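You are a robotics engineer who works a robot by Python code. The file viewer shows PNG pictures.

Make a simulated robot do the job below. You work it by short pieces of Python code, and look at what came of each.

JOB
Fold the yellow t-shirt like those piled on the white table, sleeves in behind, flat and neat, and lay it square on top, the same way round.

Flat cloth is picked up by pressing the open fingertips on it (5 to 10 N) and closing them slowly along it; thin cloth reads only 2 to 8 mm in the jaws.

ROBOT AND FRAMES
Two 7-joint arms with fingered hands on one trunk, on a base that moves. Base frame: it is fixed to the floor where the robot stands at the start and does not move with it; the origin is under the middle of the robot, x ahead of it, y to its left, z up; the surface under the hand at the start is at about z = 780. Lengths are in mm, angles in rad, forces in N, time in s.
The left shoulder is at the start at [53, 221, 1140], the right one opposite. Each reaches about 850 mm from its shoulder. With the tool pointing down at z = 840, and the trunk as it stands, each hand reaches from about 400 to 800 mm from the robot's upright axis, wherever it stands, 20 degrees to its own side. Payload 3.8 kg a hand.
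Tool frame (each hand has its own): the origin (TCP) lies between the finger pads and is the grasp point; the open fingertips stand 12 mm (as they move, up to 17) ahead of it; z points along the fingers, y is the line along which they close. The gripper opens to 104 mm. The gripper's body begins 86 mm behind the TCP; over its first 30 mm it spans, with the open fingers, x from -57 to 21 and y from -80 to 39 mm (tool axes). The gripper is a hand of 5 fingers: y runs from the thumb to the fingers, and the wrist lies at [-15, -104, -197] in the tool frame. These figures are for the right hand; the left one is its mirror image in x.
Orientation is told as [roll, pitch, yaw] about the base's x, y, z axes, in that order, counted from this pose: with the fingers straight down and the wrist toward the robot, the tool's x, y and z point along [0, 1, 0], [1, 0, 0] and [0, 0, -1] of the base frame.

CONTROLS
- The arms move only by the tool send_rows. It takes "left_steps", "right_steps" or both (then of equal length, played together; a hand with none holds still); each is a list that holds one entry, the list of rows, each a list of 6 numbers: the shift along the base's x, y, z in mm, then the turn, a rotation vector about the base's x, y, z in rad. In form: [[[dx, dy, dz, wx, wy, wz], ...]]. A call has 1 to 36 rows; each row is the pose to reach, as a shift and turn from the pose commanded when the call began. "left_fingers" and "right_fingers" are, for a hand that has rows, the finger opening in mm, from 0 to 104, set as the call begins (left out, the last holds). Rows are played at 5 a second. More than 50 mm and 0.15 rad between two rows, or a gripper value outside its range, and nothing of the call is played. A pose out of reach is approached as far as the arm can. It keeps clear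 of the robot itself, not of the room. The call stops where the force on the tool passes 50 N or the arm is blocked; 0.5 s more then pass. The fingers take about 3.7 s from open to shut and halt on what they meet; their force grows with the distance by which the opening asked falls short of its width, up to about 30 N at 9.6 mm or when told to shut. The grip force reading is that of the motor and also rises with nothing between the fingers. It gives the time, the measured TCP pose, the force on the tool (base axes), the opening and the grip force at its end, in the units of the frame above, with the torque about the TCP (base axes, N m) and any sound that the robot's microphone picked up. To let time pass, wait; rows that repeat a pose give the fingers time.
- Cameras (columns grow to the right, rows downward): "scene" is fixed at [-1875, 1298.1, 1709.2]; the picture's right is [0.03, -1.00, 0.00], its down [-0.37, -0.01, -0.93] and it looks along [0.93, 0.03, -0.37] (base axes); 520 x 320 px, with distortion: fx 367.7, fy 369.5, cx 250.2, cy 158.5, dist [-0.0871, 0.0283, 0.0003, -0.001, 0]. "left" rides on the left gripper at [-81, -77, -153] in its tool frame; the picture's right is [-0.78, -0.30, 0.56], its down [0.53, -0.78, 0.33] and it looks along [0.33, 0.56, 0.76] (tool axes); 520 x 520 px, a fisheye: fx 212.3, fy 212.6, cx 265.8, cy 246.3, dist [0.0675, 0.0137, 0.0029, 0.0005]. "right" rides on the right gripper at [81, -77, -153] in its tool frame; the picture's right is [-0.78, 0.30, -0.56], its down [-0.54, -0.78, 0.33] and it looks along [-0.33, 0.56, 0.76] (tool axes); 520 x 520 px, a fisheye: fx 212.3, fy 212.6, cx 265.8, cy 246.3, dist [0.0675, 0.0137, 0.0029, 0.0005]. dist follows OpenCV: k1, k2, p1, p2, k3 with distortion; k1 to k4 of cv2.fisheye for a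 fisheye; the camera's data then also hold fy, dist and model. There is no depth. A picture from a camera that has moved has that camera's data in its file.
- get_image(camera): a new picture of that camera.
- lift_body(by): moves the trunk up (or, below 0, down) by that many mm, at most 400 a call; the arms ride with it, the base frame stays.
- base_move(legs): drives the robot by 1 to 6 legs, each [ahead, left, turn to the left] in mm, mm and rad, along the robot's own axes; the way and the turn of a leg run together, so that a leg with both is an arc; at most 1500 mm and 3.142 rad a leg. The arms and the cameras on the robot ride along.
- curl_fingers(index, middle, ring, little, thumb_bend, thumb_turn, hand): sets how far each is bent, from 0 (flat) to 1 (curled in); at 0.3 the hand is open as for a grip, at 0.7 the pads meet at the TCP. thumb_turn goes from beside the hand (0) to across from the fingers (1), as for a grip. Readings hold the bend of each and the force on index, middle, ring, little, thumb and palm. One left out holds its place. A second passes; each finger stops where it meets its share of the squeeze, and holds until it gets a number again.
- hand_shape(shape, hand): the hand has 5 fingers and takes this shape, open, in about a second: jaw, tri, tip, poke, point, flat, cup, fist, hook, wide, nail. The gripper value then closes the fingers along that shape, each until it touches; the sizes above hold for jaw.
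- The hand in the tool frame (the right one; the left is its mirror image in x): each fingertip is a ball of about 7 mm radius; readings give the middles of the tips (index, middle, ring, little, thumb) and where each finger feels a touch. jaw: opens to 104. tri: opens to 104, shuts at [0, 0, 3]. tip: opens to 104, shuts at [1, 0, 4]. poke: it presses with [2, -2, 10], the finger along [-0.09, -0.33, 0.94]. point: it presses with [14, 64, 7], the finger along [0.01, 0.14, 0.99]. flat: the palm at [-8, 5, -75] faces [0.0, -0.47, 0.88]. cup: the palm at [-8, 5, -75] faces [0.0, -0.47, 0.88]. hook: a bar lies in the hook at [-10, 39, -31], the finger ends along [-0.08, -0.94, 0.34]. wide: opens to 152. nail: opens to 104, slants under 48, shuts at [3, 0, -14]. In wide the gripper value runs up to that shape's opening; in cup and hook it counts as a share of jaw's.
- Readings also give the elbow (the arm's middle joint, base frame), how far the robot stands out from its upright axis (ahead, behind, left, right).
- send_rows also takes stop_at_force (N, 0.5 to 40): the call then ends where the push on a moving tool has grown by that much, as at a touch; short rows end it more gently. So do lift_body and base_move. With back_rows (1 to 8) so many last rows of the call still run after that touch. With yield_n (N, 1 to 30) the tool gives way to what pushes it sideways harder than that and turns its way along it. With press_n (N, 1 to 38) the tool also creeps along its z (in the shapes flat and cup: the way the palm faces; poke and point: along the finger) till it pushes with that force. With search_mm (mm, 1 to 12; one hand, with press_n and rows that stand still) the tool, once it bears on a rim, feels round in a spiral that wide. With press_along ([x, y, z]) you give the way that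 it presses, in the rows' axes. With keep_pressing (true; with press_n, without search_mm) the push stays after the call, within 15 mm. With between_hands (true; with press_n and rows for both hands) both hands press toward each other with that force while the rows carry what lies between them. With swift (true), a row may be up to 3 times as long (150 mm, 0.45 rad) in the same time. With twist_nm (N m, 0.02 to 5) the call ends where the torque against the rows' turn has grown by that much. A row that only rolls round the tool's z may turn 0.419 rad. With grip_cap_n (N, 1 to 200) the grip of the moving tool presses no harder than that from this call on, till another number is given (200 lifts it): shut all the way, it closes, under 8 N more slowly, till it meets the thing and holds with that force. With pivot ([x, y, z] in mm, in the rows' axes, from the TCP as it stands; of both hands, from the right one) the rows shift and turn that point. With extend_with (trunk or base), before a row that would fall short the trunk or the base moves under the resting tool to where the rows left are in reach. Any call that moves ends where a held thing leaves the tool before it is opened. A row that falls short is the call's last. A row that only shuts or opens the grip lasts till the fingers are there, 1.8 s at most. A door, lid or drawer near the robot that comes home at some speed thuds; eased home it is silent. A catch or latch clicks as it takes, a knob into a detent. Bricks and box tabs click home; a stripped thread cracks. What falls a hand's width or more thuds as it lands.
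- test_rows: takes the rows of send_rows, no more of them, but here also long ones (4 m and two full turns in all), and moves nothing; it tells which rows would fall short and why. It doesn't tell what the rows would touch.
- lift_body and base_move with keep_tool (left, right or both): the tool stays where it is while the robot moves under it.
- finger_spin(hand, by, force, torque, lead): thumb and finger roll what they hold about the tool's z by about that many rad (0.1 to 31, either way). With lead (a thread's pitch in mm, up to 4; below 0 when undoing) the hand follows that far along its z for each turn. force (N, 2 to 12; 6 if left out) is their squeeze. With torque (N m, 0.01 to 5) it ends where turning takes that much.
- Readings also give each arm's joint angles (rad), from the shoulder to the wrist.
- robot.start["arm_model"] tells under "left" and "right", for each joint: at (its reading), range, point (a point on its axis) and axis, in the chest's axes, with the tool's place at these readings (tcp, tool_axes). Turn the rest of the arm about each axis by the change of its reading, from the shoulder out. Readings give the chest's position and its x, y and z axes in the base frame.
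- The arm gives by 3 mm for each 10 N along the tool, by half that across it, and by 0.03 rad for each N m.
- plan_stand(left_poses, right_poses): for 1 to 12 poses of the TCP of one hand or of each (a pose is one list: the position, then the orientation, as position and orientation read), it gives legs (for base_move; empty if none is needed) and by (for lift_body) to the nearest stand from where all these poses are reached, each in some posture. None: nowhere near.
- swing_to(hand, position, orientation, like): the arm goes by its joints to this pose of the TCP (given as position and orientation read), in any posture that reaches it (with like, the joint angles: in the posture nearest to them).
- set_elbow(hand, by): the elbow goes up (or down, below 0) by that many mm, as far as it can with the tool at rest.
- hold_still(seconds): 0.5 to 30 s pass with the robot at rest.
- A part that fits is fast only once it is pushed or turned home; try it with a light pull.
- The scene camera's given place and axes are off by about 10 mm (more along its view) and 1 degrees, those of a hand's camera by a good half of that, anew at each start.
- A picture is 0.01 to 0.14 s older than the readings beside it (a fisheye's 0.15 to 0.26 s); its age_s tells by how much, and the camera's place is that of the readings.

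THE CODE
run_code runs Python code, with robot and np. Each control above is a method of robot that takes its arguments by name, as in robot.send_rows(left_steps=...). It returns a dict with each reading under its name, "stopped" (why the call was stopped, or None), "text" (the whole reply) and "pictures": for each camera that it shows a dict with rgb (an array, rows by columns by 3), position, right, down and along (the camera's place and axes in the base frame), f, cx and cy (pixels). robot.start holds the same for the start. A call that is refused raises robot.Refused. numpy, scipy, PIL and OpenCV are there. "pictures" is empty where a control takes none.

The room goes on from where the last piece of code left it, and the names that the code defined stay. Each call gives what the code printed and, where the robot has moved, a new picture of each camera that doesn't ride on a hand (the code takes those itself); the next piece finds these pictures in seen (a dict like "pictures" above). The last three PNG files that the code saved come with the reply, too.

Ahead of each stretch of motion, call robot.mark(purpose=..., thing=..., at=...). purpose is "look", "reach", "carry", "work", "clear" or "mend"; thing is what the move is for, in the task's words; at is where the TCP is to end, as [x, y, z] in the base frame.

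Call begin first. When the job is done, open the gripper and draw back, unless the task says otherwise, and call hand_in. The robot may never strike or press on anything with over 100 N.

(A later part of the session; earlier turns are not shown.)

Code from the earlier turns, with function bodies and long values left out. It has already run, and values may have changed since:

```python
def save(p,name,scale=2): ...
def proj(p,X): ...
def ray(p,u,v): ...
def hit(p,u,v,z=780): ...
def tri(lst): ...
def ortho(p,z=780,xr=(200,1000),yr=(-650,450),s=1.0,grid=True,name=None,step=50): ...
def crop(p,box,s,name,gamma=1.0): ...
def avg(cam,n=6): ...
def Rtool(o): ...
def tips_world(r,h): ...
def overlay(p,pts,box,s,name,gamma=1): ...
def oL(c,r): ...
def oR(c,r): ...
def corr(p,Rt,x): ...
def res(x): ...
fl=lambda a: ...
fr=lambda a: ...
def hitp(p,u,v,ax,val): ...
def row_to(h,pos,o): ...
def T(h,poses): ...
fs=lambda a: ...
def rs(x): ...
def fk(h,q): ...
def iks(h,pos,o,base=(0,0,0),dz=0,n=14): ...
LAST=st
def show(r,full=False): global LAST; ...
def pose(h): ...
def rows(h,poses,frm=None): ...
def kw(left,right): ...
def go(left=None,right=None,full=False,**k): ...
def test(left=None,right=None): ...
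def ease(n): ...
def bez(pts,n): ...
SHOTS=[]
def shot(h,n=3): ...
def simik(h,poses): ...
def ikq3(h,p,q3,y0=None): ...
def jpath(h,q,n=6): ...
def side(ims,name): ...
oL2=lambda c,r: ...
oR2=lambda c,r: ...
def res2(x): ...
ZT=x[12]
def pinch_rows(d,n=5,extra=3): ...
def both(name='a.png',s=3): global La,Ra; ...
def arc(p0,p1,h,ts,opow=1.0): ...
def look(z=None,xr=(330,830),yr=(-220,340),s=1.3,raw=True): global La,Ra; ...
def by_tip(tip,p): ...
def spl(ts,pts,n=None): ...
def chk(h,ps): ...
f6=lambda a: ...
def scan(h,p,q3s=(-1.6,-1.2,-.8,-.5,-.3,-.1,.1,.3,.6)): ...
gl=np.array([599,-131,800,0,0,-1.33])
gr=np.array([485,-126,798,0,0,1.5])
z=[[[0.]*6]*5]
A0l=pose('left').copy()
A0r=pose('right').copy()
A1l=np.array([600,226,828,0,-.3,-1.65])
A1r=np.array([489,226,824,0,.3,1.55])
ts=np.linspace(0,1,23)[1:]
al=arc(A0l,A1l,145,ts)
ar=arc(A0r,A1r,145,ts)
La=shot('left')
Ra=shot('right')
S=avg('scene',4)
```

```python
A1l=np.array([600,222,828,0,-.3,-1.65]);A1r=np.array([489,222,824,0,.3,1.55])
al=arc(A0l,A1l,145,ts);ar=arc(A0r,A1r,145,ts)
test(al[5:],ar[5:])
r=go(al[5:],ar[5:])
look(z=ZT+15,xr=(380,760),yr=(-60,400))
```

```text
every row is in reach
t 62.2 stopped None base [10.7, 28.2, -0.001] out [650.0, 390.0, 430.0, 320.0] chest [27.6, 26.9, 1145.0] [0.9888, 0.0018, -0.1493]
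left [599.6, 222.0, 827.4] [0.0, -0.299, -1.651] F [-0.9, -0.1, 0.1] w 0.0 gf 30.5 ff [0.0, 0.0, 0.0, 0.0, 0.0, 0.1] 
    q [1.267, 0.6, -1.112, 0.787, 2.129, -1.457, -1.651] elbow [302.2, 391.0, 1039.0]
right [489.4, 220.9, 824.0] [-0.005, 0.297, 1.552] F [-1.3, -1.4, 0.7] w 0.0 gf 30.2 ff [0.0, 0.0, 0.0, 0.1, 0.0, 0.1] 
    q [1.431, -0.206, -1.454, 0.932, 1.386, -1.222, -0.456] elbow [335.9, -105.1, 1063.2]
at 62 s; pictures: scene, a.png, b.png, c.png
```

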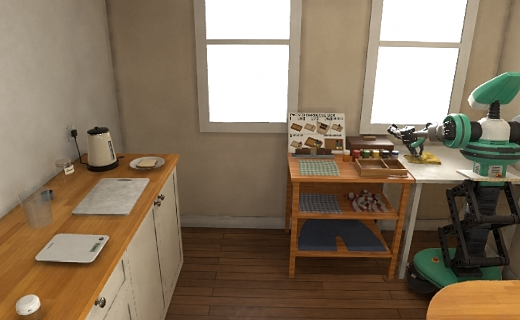

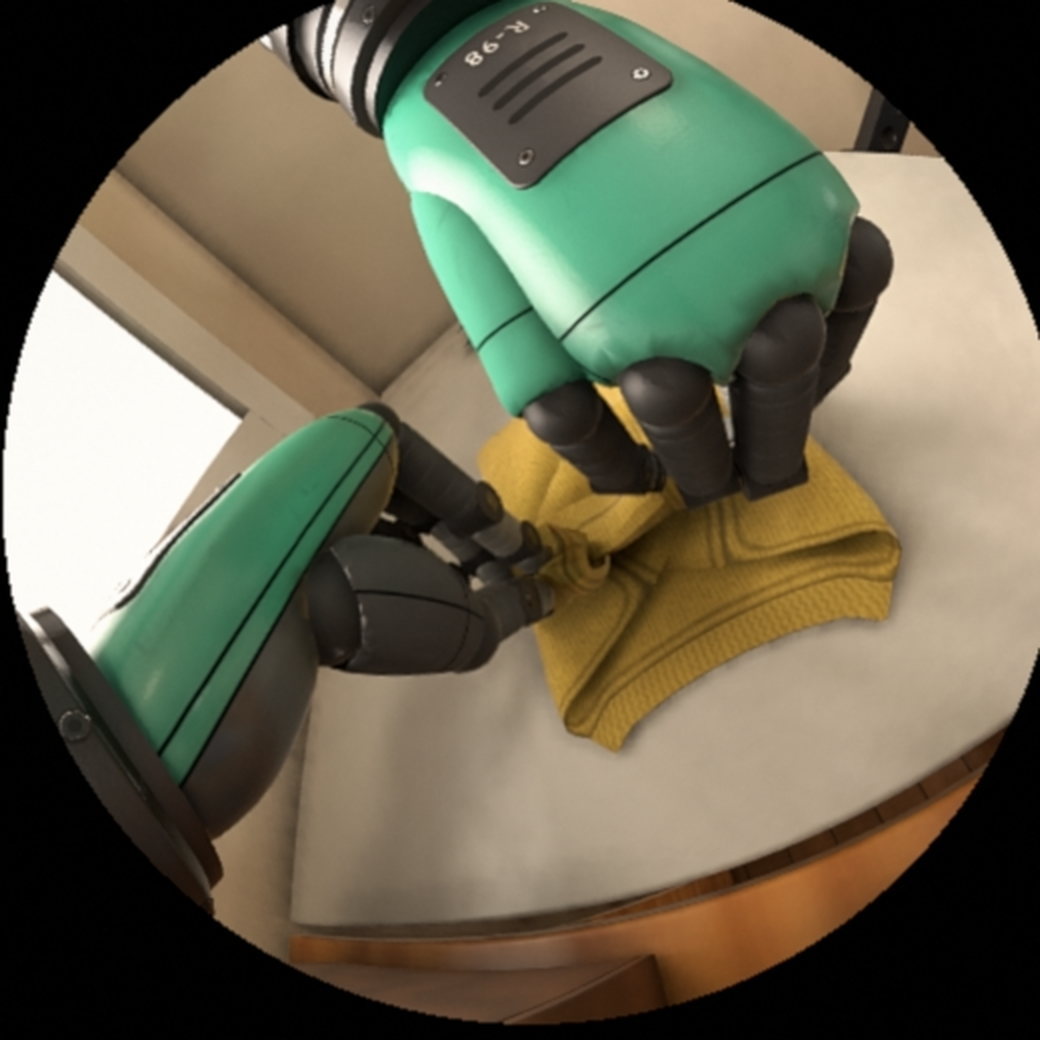

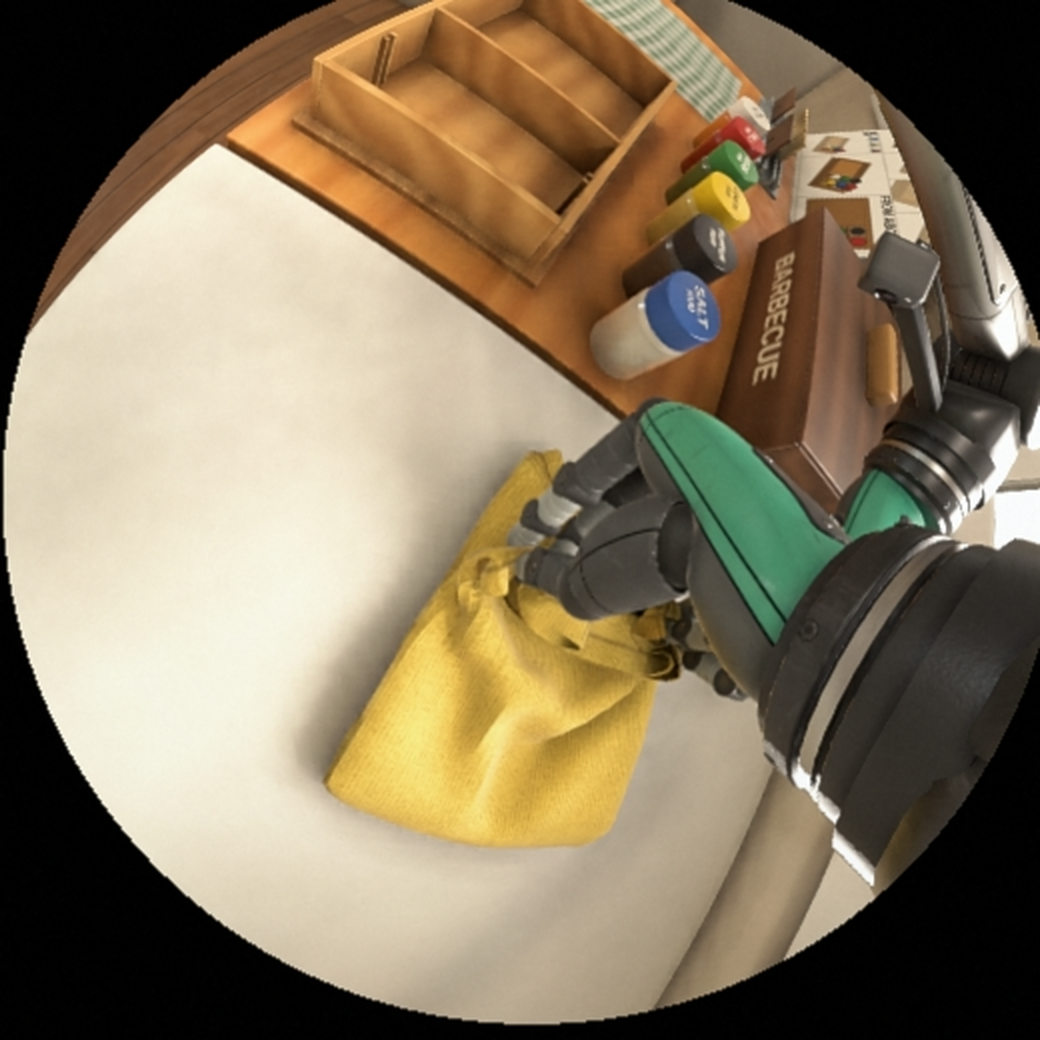

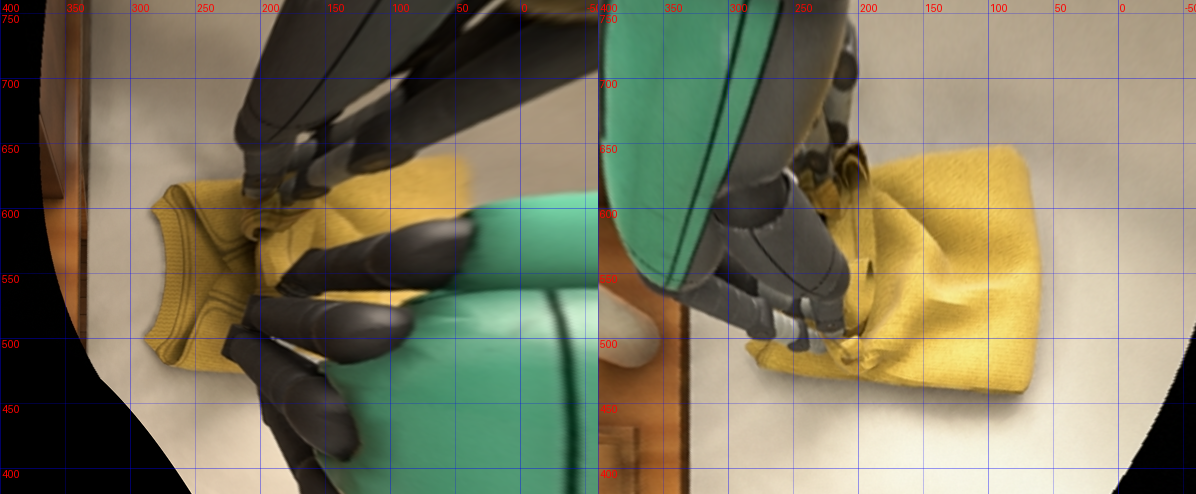

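```python
robot.mark(purpose='clear',thing='yellow t-shirt, hem',at=[602,226,830])
r=go(bez([pose('left'),pose('left')+[3,4,2,0,.1,.05]],6),bez([pose('right'),pose('right')+[-2,4,2,0,-.1,0]],6),left_fingers=44,right_fingers=44)
look(z=ZT+20,xr=(380,760),yr=(-60,400))
print(tips_world(LAST,'left'),tips_world(LAST,'right'))
```

```text
t 63.6 stopped None base [10.7, 28.2, -0.001] out [650.0, 390.0, 440.0, 320.0] chest [27.6, 27.2, 1145.0] [0.9888, 0.0017, -0.1492]
left [603.0, 224.8, 829.4] [-0.004, -0.202, -1.601] F [-1.0, 0.0, 0.1] w 45.4 gf 0.1 ff [0.0, 0.0, 0.0, 0.0, 0.0, 0.1] 
    q [1.285, 0.642, -1.145, 0.894, 2.061, -1.386, -1.536] elbow [297.8, 401.9, 1044.9]
right [487.2, 225.6, 825.4] [-0.002, 0.201, 1.552] F [-1.2, -1.7, 0.6] w 43.6 gf 0.0 ff [0.1, 0.1, 0.0, 0.0, 0.1, 0.0] 
    q [1.436, -0.133, -1.484, 1.025, 1.45, -1.121, -0.445] elbow [342.1, -126.0, 1061.9]
[[596.195 195.319 832.541]
 [613.287 194.96  831.316]
 [628.893 194.435 835.04 ]
 [645.768 194.97  847.619]
 [604.059 253.571 820.951]] [[482.234 253.687 816.012]
 [499.106 252.045 816.521]
 [515.353 254.797 819.503]
 [531.288 257.782 831.113]
 [487.35  196.089 828.861]]
at 64 s; pictures: scene, a.png, b.png, c.png
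```

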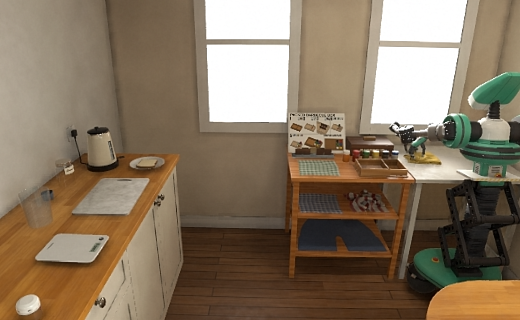

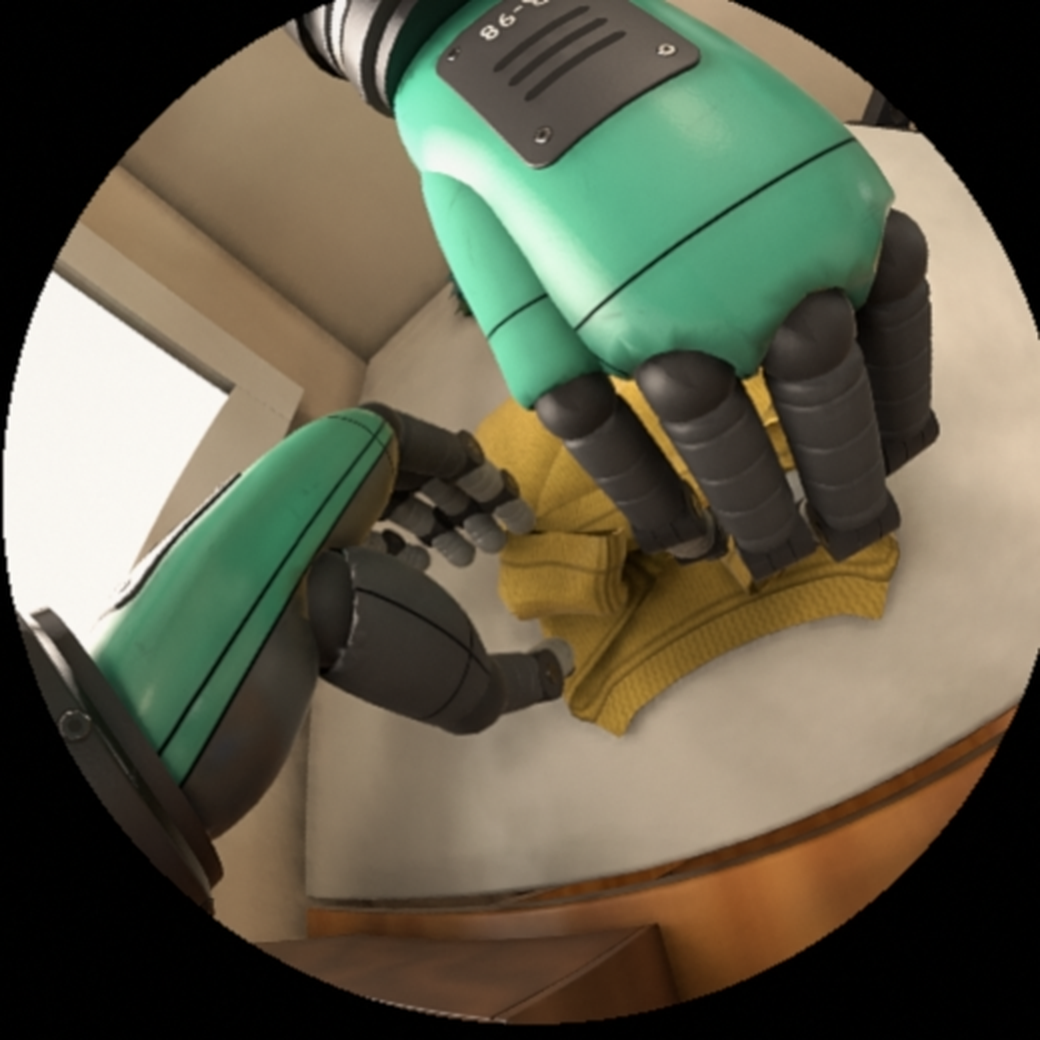

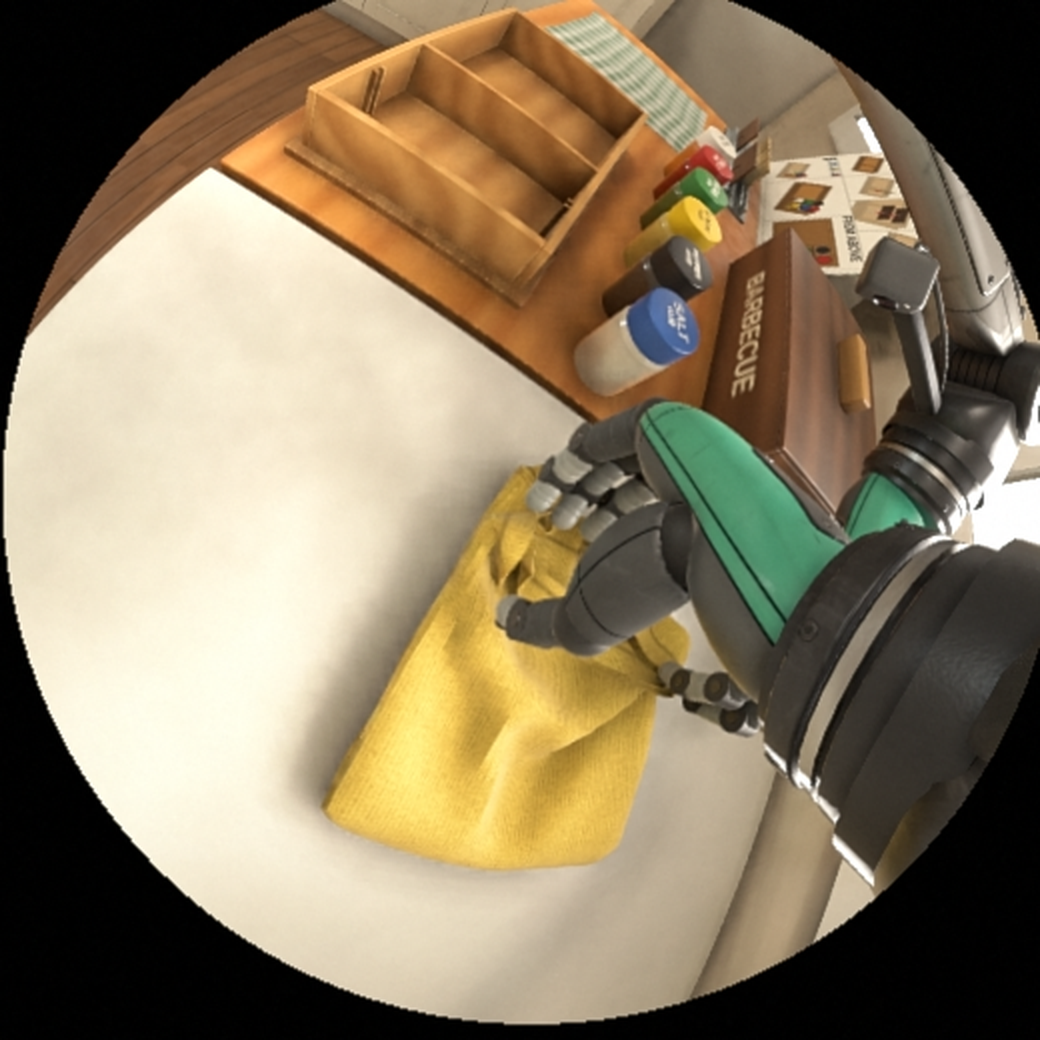

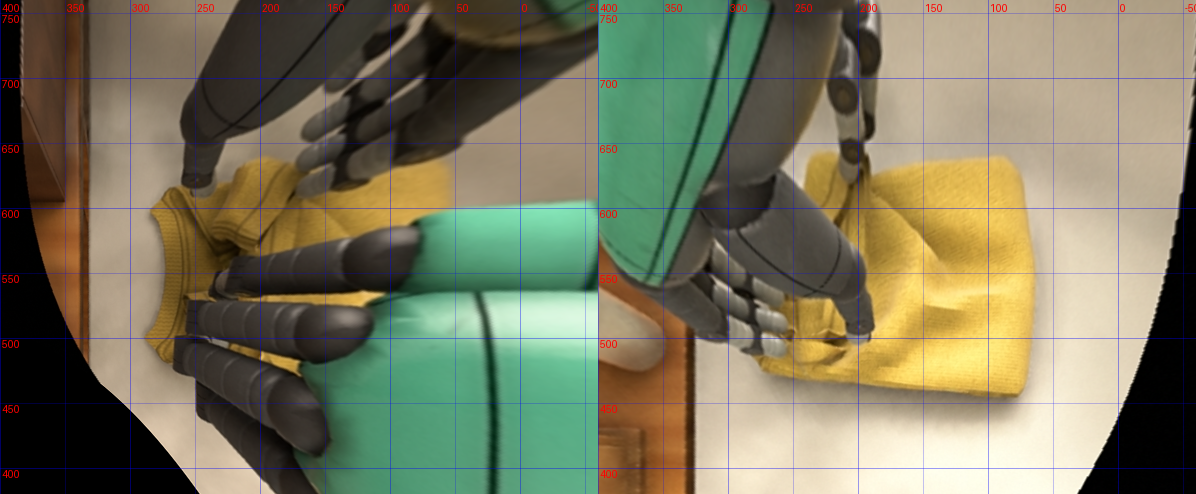

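```python
crop(Ra,(200,220,360,380),6,'a.png',1.0)
crop(La,(220,180,400,380),5,'b.png',.8)
S=avg('scene',4);crop(S,(390,110,480,190),10,'c.png')
print(tri([(La,503/2,545/2),(Ra,672/2,690/2)]))
```

```text
(array([614.746, 193.864, 821.662]), [1.2, 1.2])
at 64 s; pictures: a.png, b.png, c.png
```

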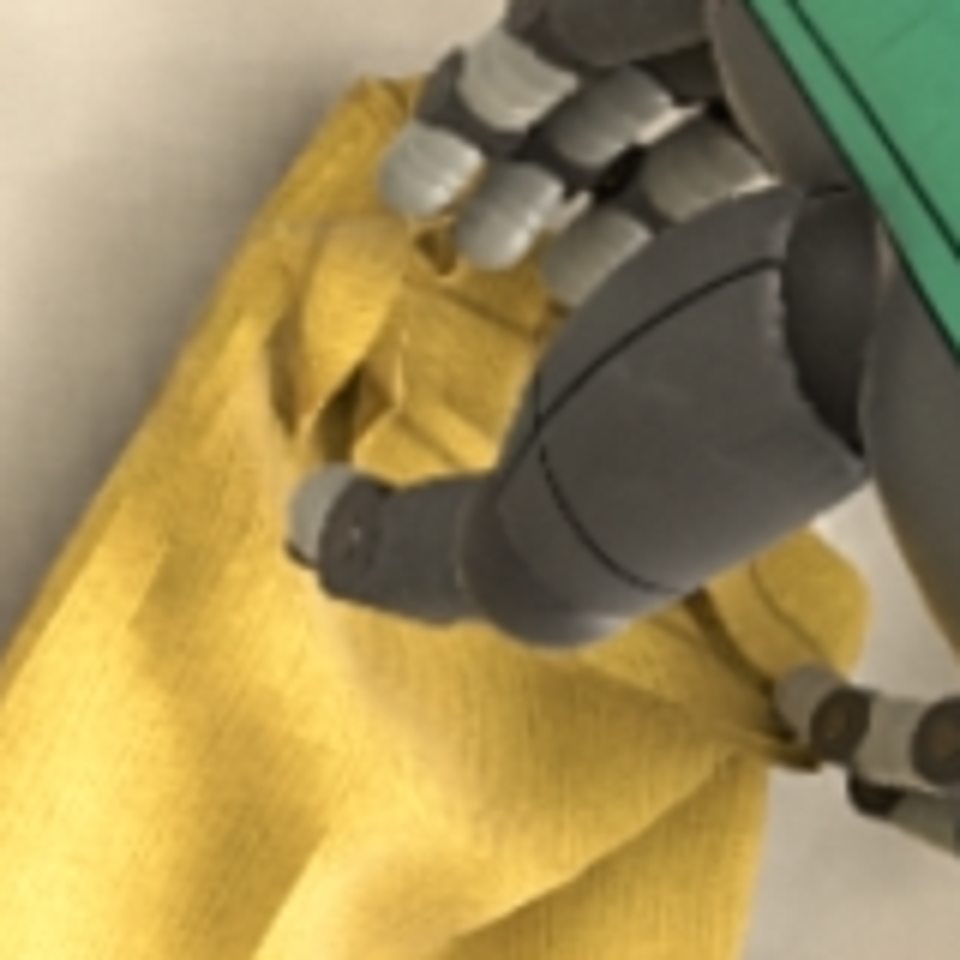

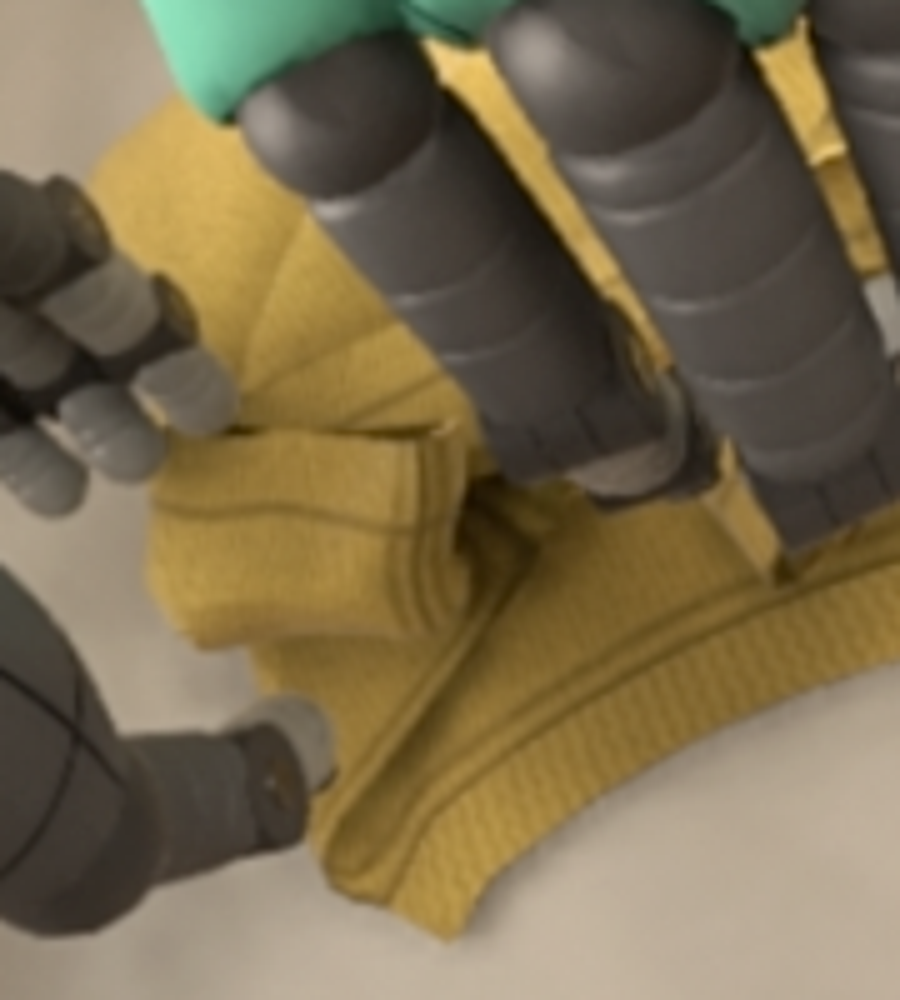

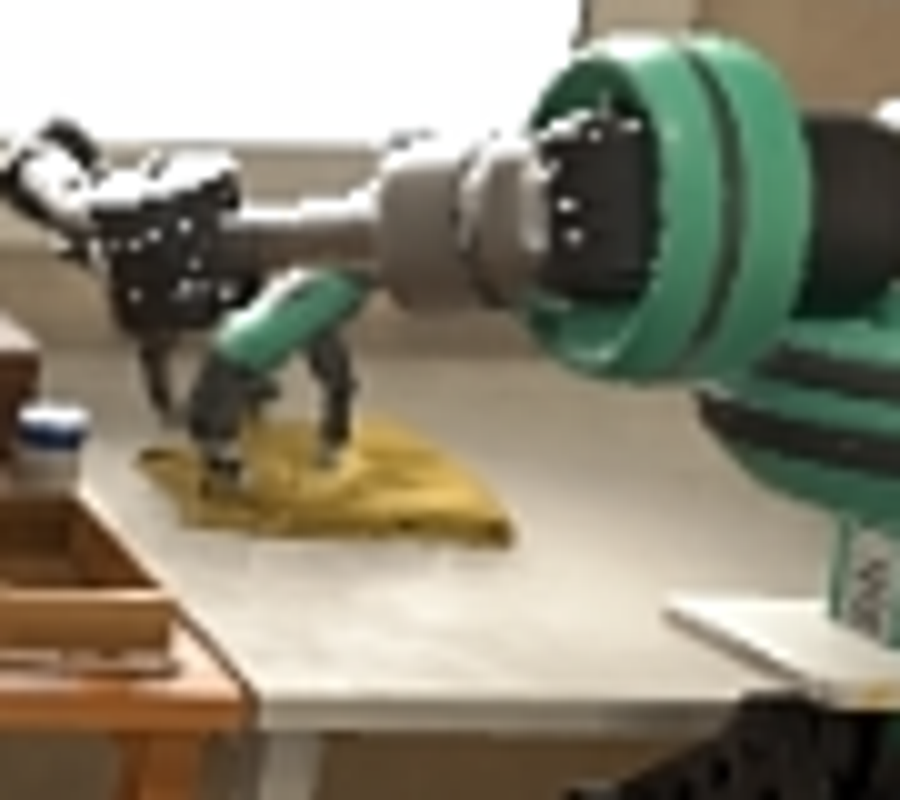

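```python
ml=np.array(LAST['left_fingertips'][1]);mr=np.array(LAST['right_fingertips'][4])
tl=np.r_[tips_world(LAST,'left')[1],pose('left')[3:]];tr=np.r_[tips_world(LAST,'right')[4],pose('right')[3:]]
ts_=[0,4,6,9,13,15,21,23]
pl=[by_tip(ml,p) for p in spl(ts_,[tl,[606,174,828,0,.15,-1.57],[606,173,813,0,.3,-1.57],[606,208,809,0,.3,-1.57],[606,256,806,0,.3,-1.57],[607,268,822,0,.25,-1.52],[620,240,925,0,.03,-.95],[622,235,938,0,0,-.85]])]
pr=[by_tip(mr,p) for p in spl(ts_,[tr,[495,174,826,0,-.15,1.55],[495,173,811,0,-.28,1.55],[494,208,807,0,-.28,1.55],[492,256,804,0,-.28,1.55],[491,266,820,0,-.22,1.5],[480,110,915,0,-.03,.95],[478,80,925,0,0,.85]])]
chk('left',pl);chk('right',pr);test(pl,pr)
robot.mark(purpose='work',thing='yellow t-shirt, smooth out the hem',at=list(pl[-1][:3]))
r=go(pl,pr)
look(z=ZT+20,xr=(380,760),yr=(-60,400))
```

```text
left max step [21.036  0.125]
right max step [40.199  0.118]
every row is in reach
t 68.7 stopped None base [10.7, 28.2, -0.001] out [650.0, 390.0, 520.0, 390.0] chest [27.4, 26.9, 1145.3] [0.9889, 0.0018, -0.1488]
left [594.9, 249.7, 942.7] [0.0, 0.004, -0.85] F [-0.6, -0.1, 0.2] w 45.8 gf 0.0 ff [0.1, 0.0, 0.0, 0.0, 0.0, 0.1] 
    q [1.497, 1.012, -1.274, 1.578, 1.663, -1.068, -0.353] elbow [242.1, 481.1, 1108.9]
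right [497.7, 101.6, 927.8] [0.0, -0.007, 0.847] F [-0.6, -1.1, 0.4] w 43.8 gf 0.0 ff [0.0, 0.0, 0.1, 0.1, 0.0, 0.0] 
    q [1.557, 0.469, -1.443, 1.831, 1.11, -1.094, 0.569] elbow [338.1, -299.9, 1099.0]
at 69 s; pictures: scene, a.png, b.png, c.png
```

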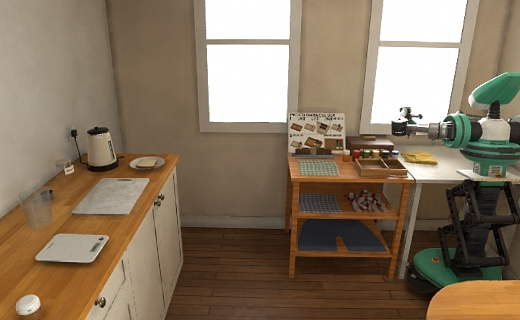

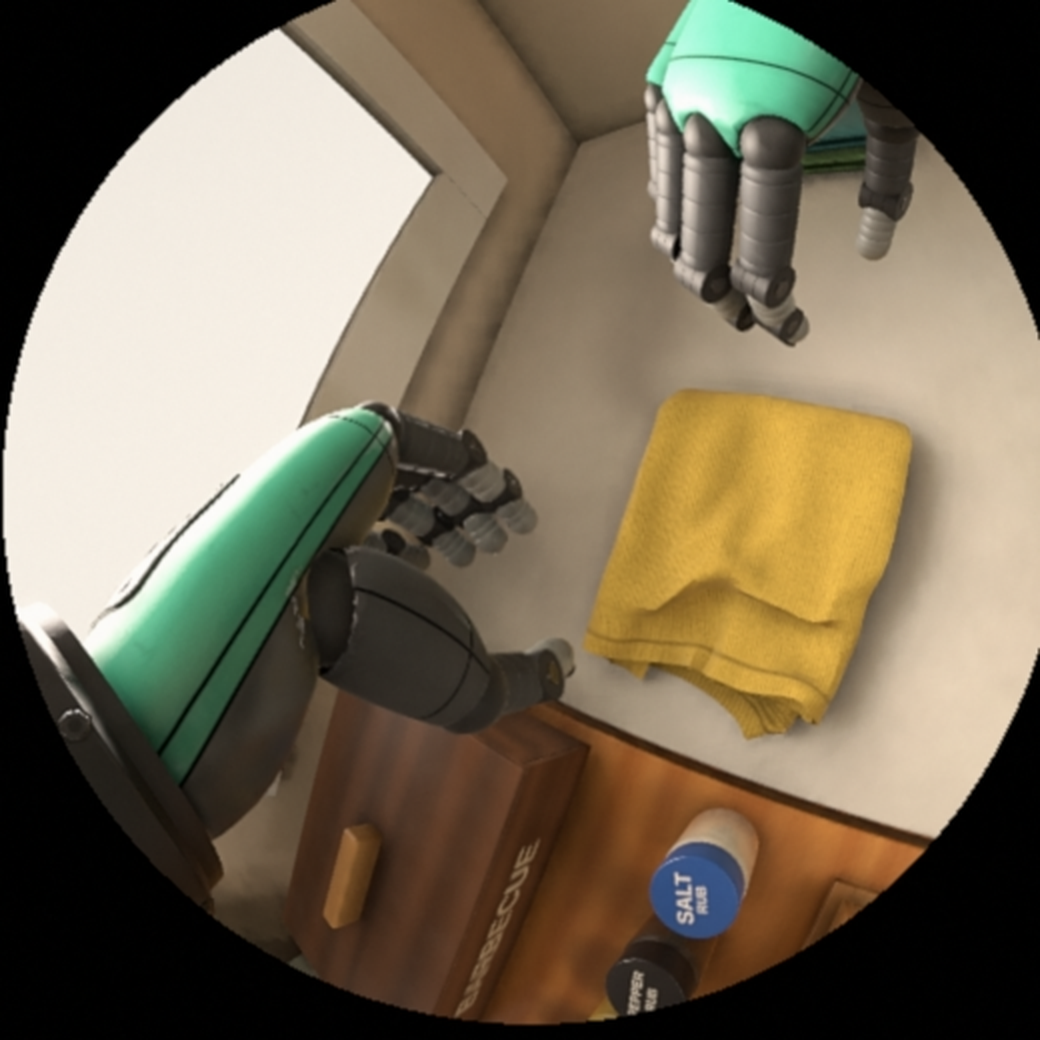

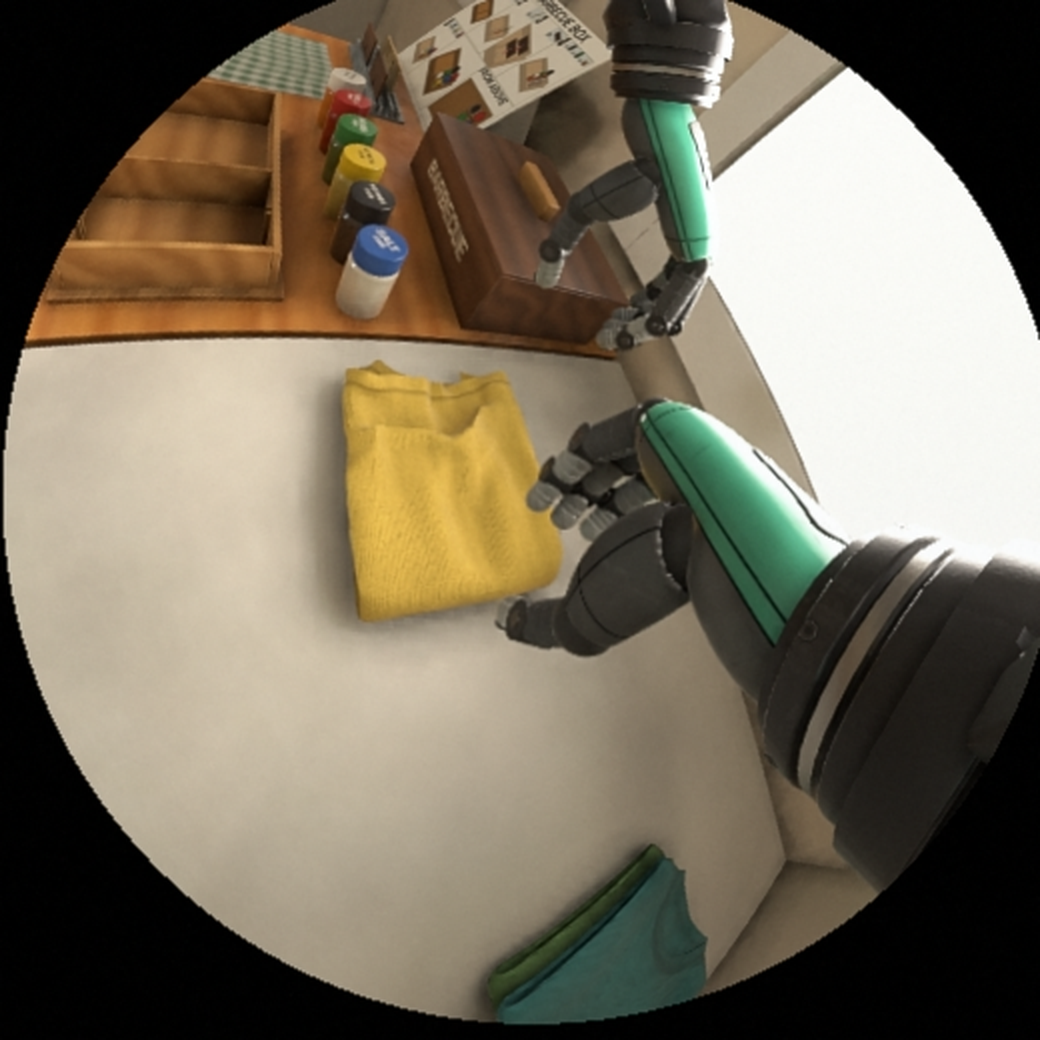

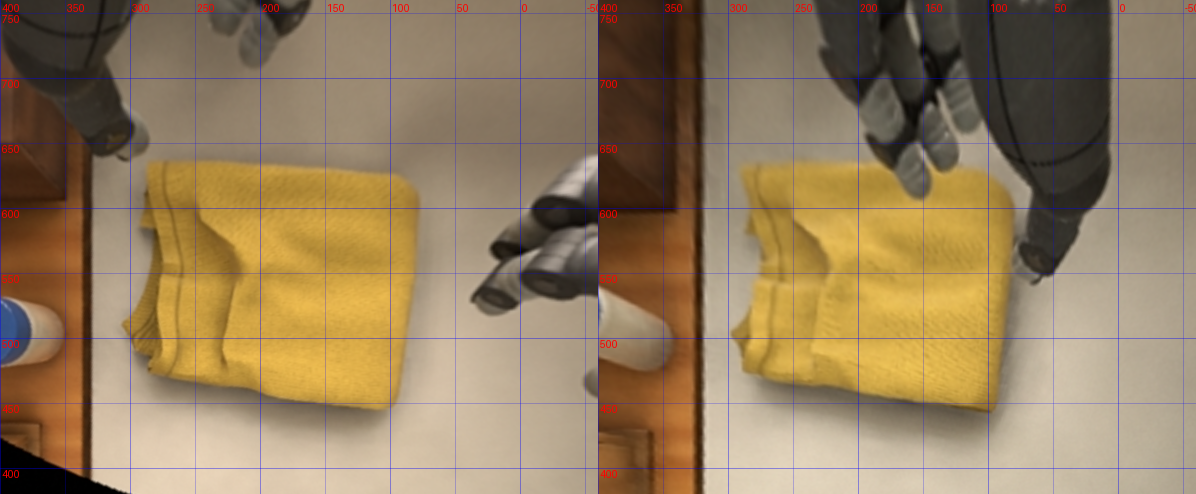

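```python
L5,R5=La,Ra
crop(La,(280,180,470,380),5,'a.png',1.2)
crop(Ra,(160,170,300,320),7,'b.png',1.2)
S=avg('scene',4);crop(S,(390,135,460,180),14,'c.png')
```

```text
at 69 s; pictures: a.png, b.png, c.png
```

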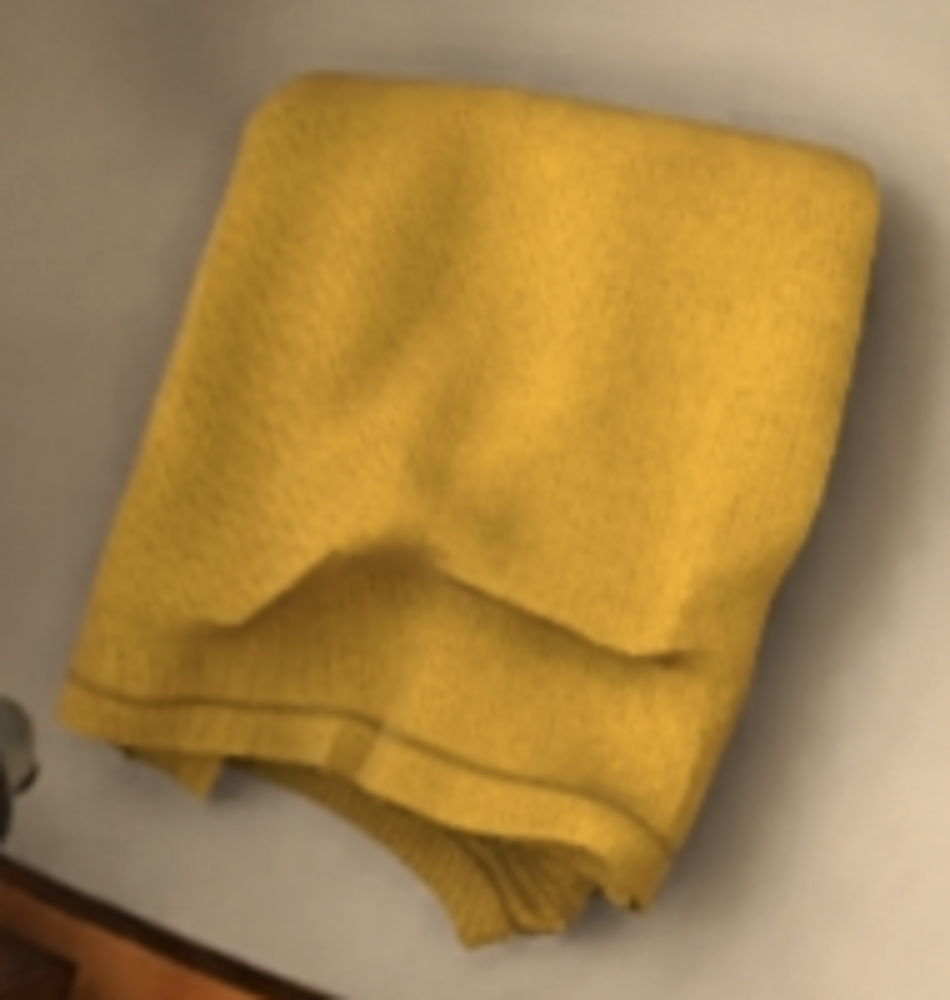

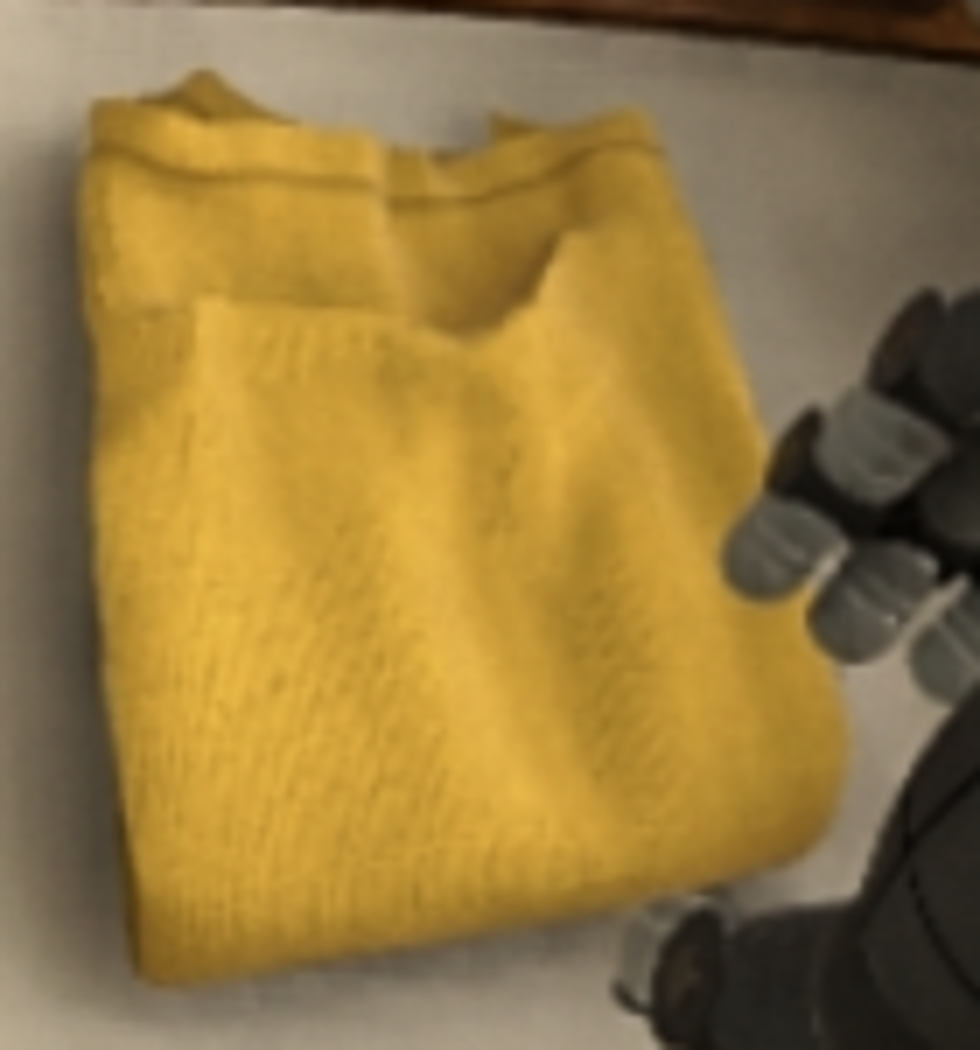

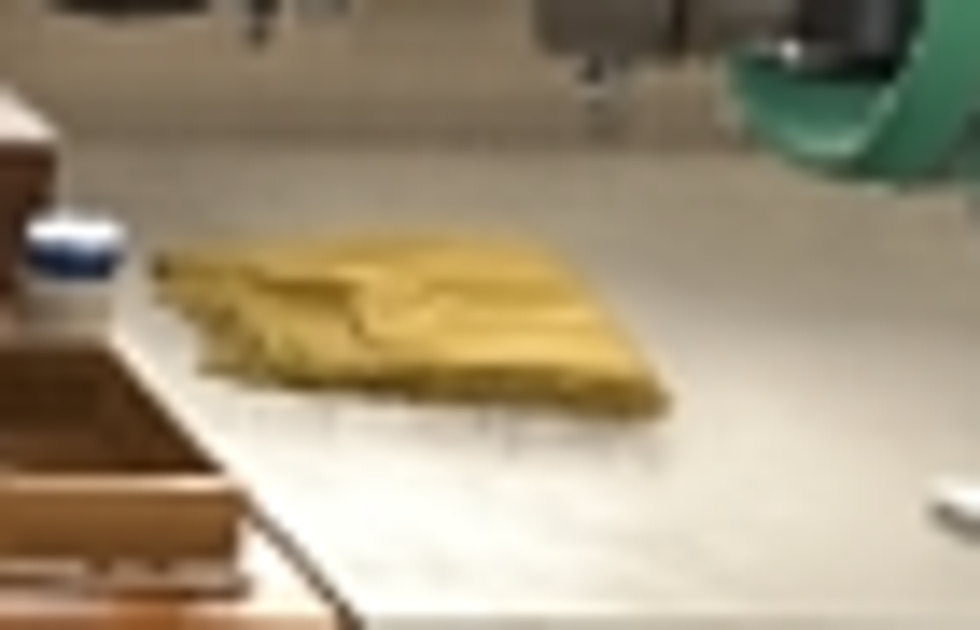

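```python
f5=lambda a:np.array(a)/5+[280,180]-.5;f7=lambda a:np.array(a)/7+[160,170]-.5
for n,a,b in[('collar near',(468,948),(203,69)),('collar far',(207,798),(492,113)),('hem far',(57,722),(643,106)),('hem near',(645,908),(92,103)),('ridge near',(668,650),(200,298)),('ridge far',(240,623),(568,233)),('ridge mid',(335,552),(540,295)),('hem kink',(383,735),(380,185)),('fold near',(875,180),(145,975)),('fold far',(275,95),(835,820))]:
    print(n,tri([(L5,*f5(a)),(R5,*f7(b))]))
print('far edge',[hit(L5,*f5(a),800).round() for a in[(57,722),(150,440),(245,130)]],'near edge',[hit(L5,*f5(a),800).round() for a in[(670,870),(800,545),(880,210)]],'fold',[hit(L5,*f5(a),800).round() for a in[(330,70),(540,92),(850,152)]])
print('far shoulder',hit(L5,*f5((122,750)),788).round())
```

```text
collar near (array([510.989, 310.464, 782.024]), [0.5, 0.5])
collar far (array([588.673, 294.118, 788.902]), [0.4, 0.4])
hem far (array([630.142, 287.29 , 804.499]), [2.5, 2.5])
hem near (array([473.61 , 285.277, 802.605]), [0.8, 0.8])
ridge near (array([484.195, 227.598, 815.632]), [0.3, 0.3])
ridge far (array([587.508, 245.33 , 807.549]), [0.7, 0.7])
ridge mid (array([565.088, 222.428, 819.226]), [0.3, 0.3])
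hem kink (array([544.26 , 263.857, 799.124]), [1.9, 1.9])
fold near (array([445.82 ,  97.884, 792.961]), [0.4, 0.4])
fold far (array([619.068,  85.88 , 796.705]), [1.1, 1.1])
far edge [array([635., 287., 800.]), array([631., 201., 800.]), array([626., 100., 800.])] near edge [array([471., 275., 800.]), array([458., 196., 800.]), array([445., 110., 800.])] fold [array([602.,  78., 800.]), array([538.,  83., 800.]), array([453.,  94., 800.])]
far shoulder [618. 289. 788.]
at 69 s; pictures: none, as the robot has not moved
```

```python
rs_=[s for s in SHOTS if s['h']=='right']
for i,s in enumerate(rs_):print(i,s['position'].round())
```

```text
0 [ 372.   28. 1201.]
1 [ 316.  -41. 1035.]
2 [309. -44. 949.]
3 [322. -44. 950.]
4 [387. -44. 999.]
5 [474. -45. 988.]
6 [477. -45. 993.]
7 [ 528.  -44. 1048.]
8 [ 528.  -42. 1048.]
9 [587. -48. 948.]
10 [577. -47. 948.]
11 [513. -48. 958.]
12 [437. -49. 896.]
13 [446. -48. 926.]
14 [ 395.  -76. 1069.]
15 [ 398. -209. 1003.]
16 [ 397. -207.  951.]
17 [ 398. -195.  952.]
18 [ 401. -129. 1054.]
19 [ 407.  186. 1002.]
20 [405. 173. 999.]
21 [ 379.   89. 1087.]
at 69 s; pictures: none, as the robot has not moved
```

```python
side([crop(rs_[15],(0,20,170,210),4,'a.png',.5),crop(rs_[18],(0,50,170,240),4,'a.png',.5)],'a.png')
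S=avg('scene',4);crop(S,(420,120,520,260),7,'b.png',.6)
```

```text
at 69 s; pictures: a.png, b.png
```

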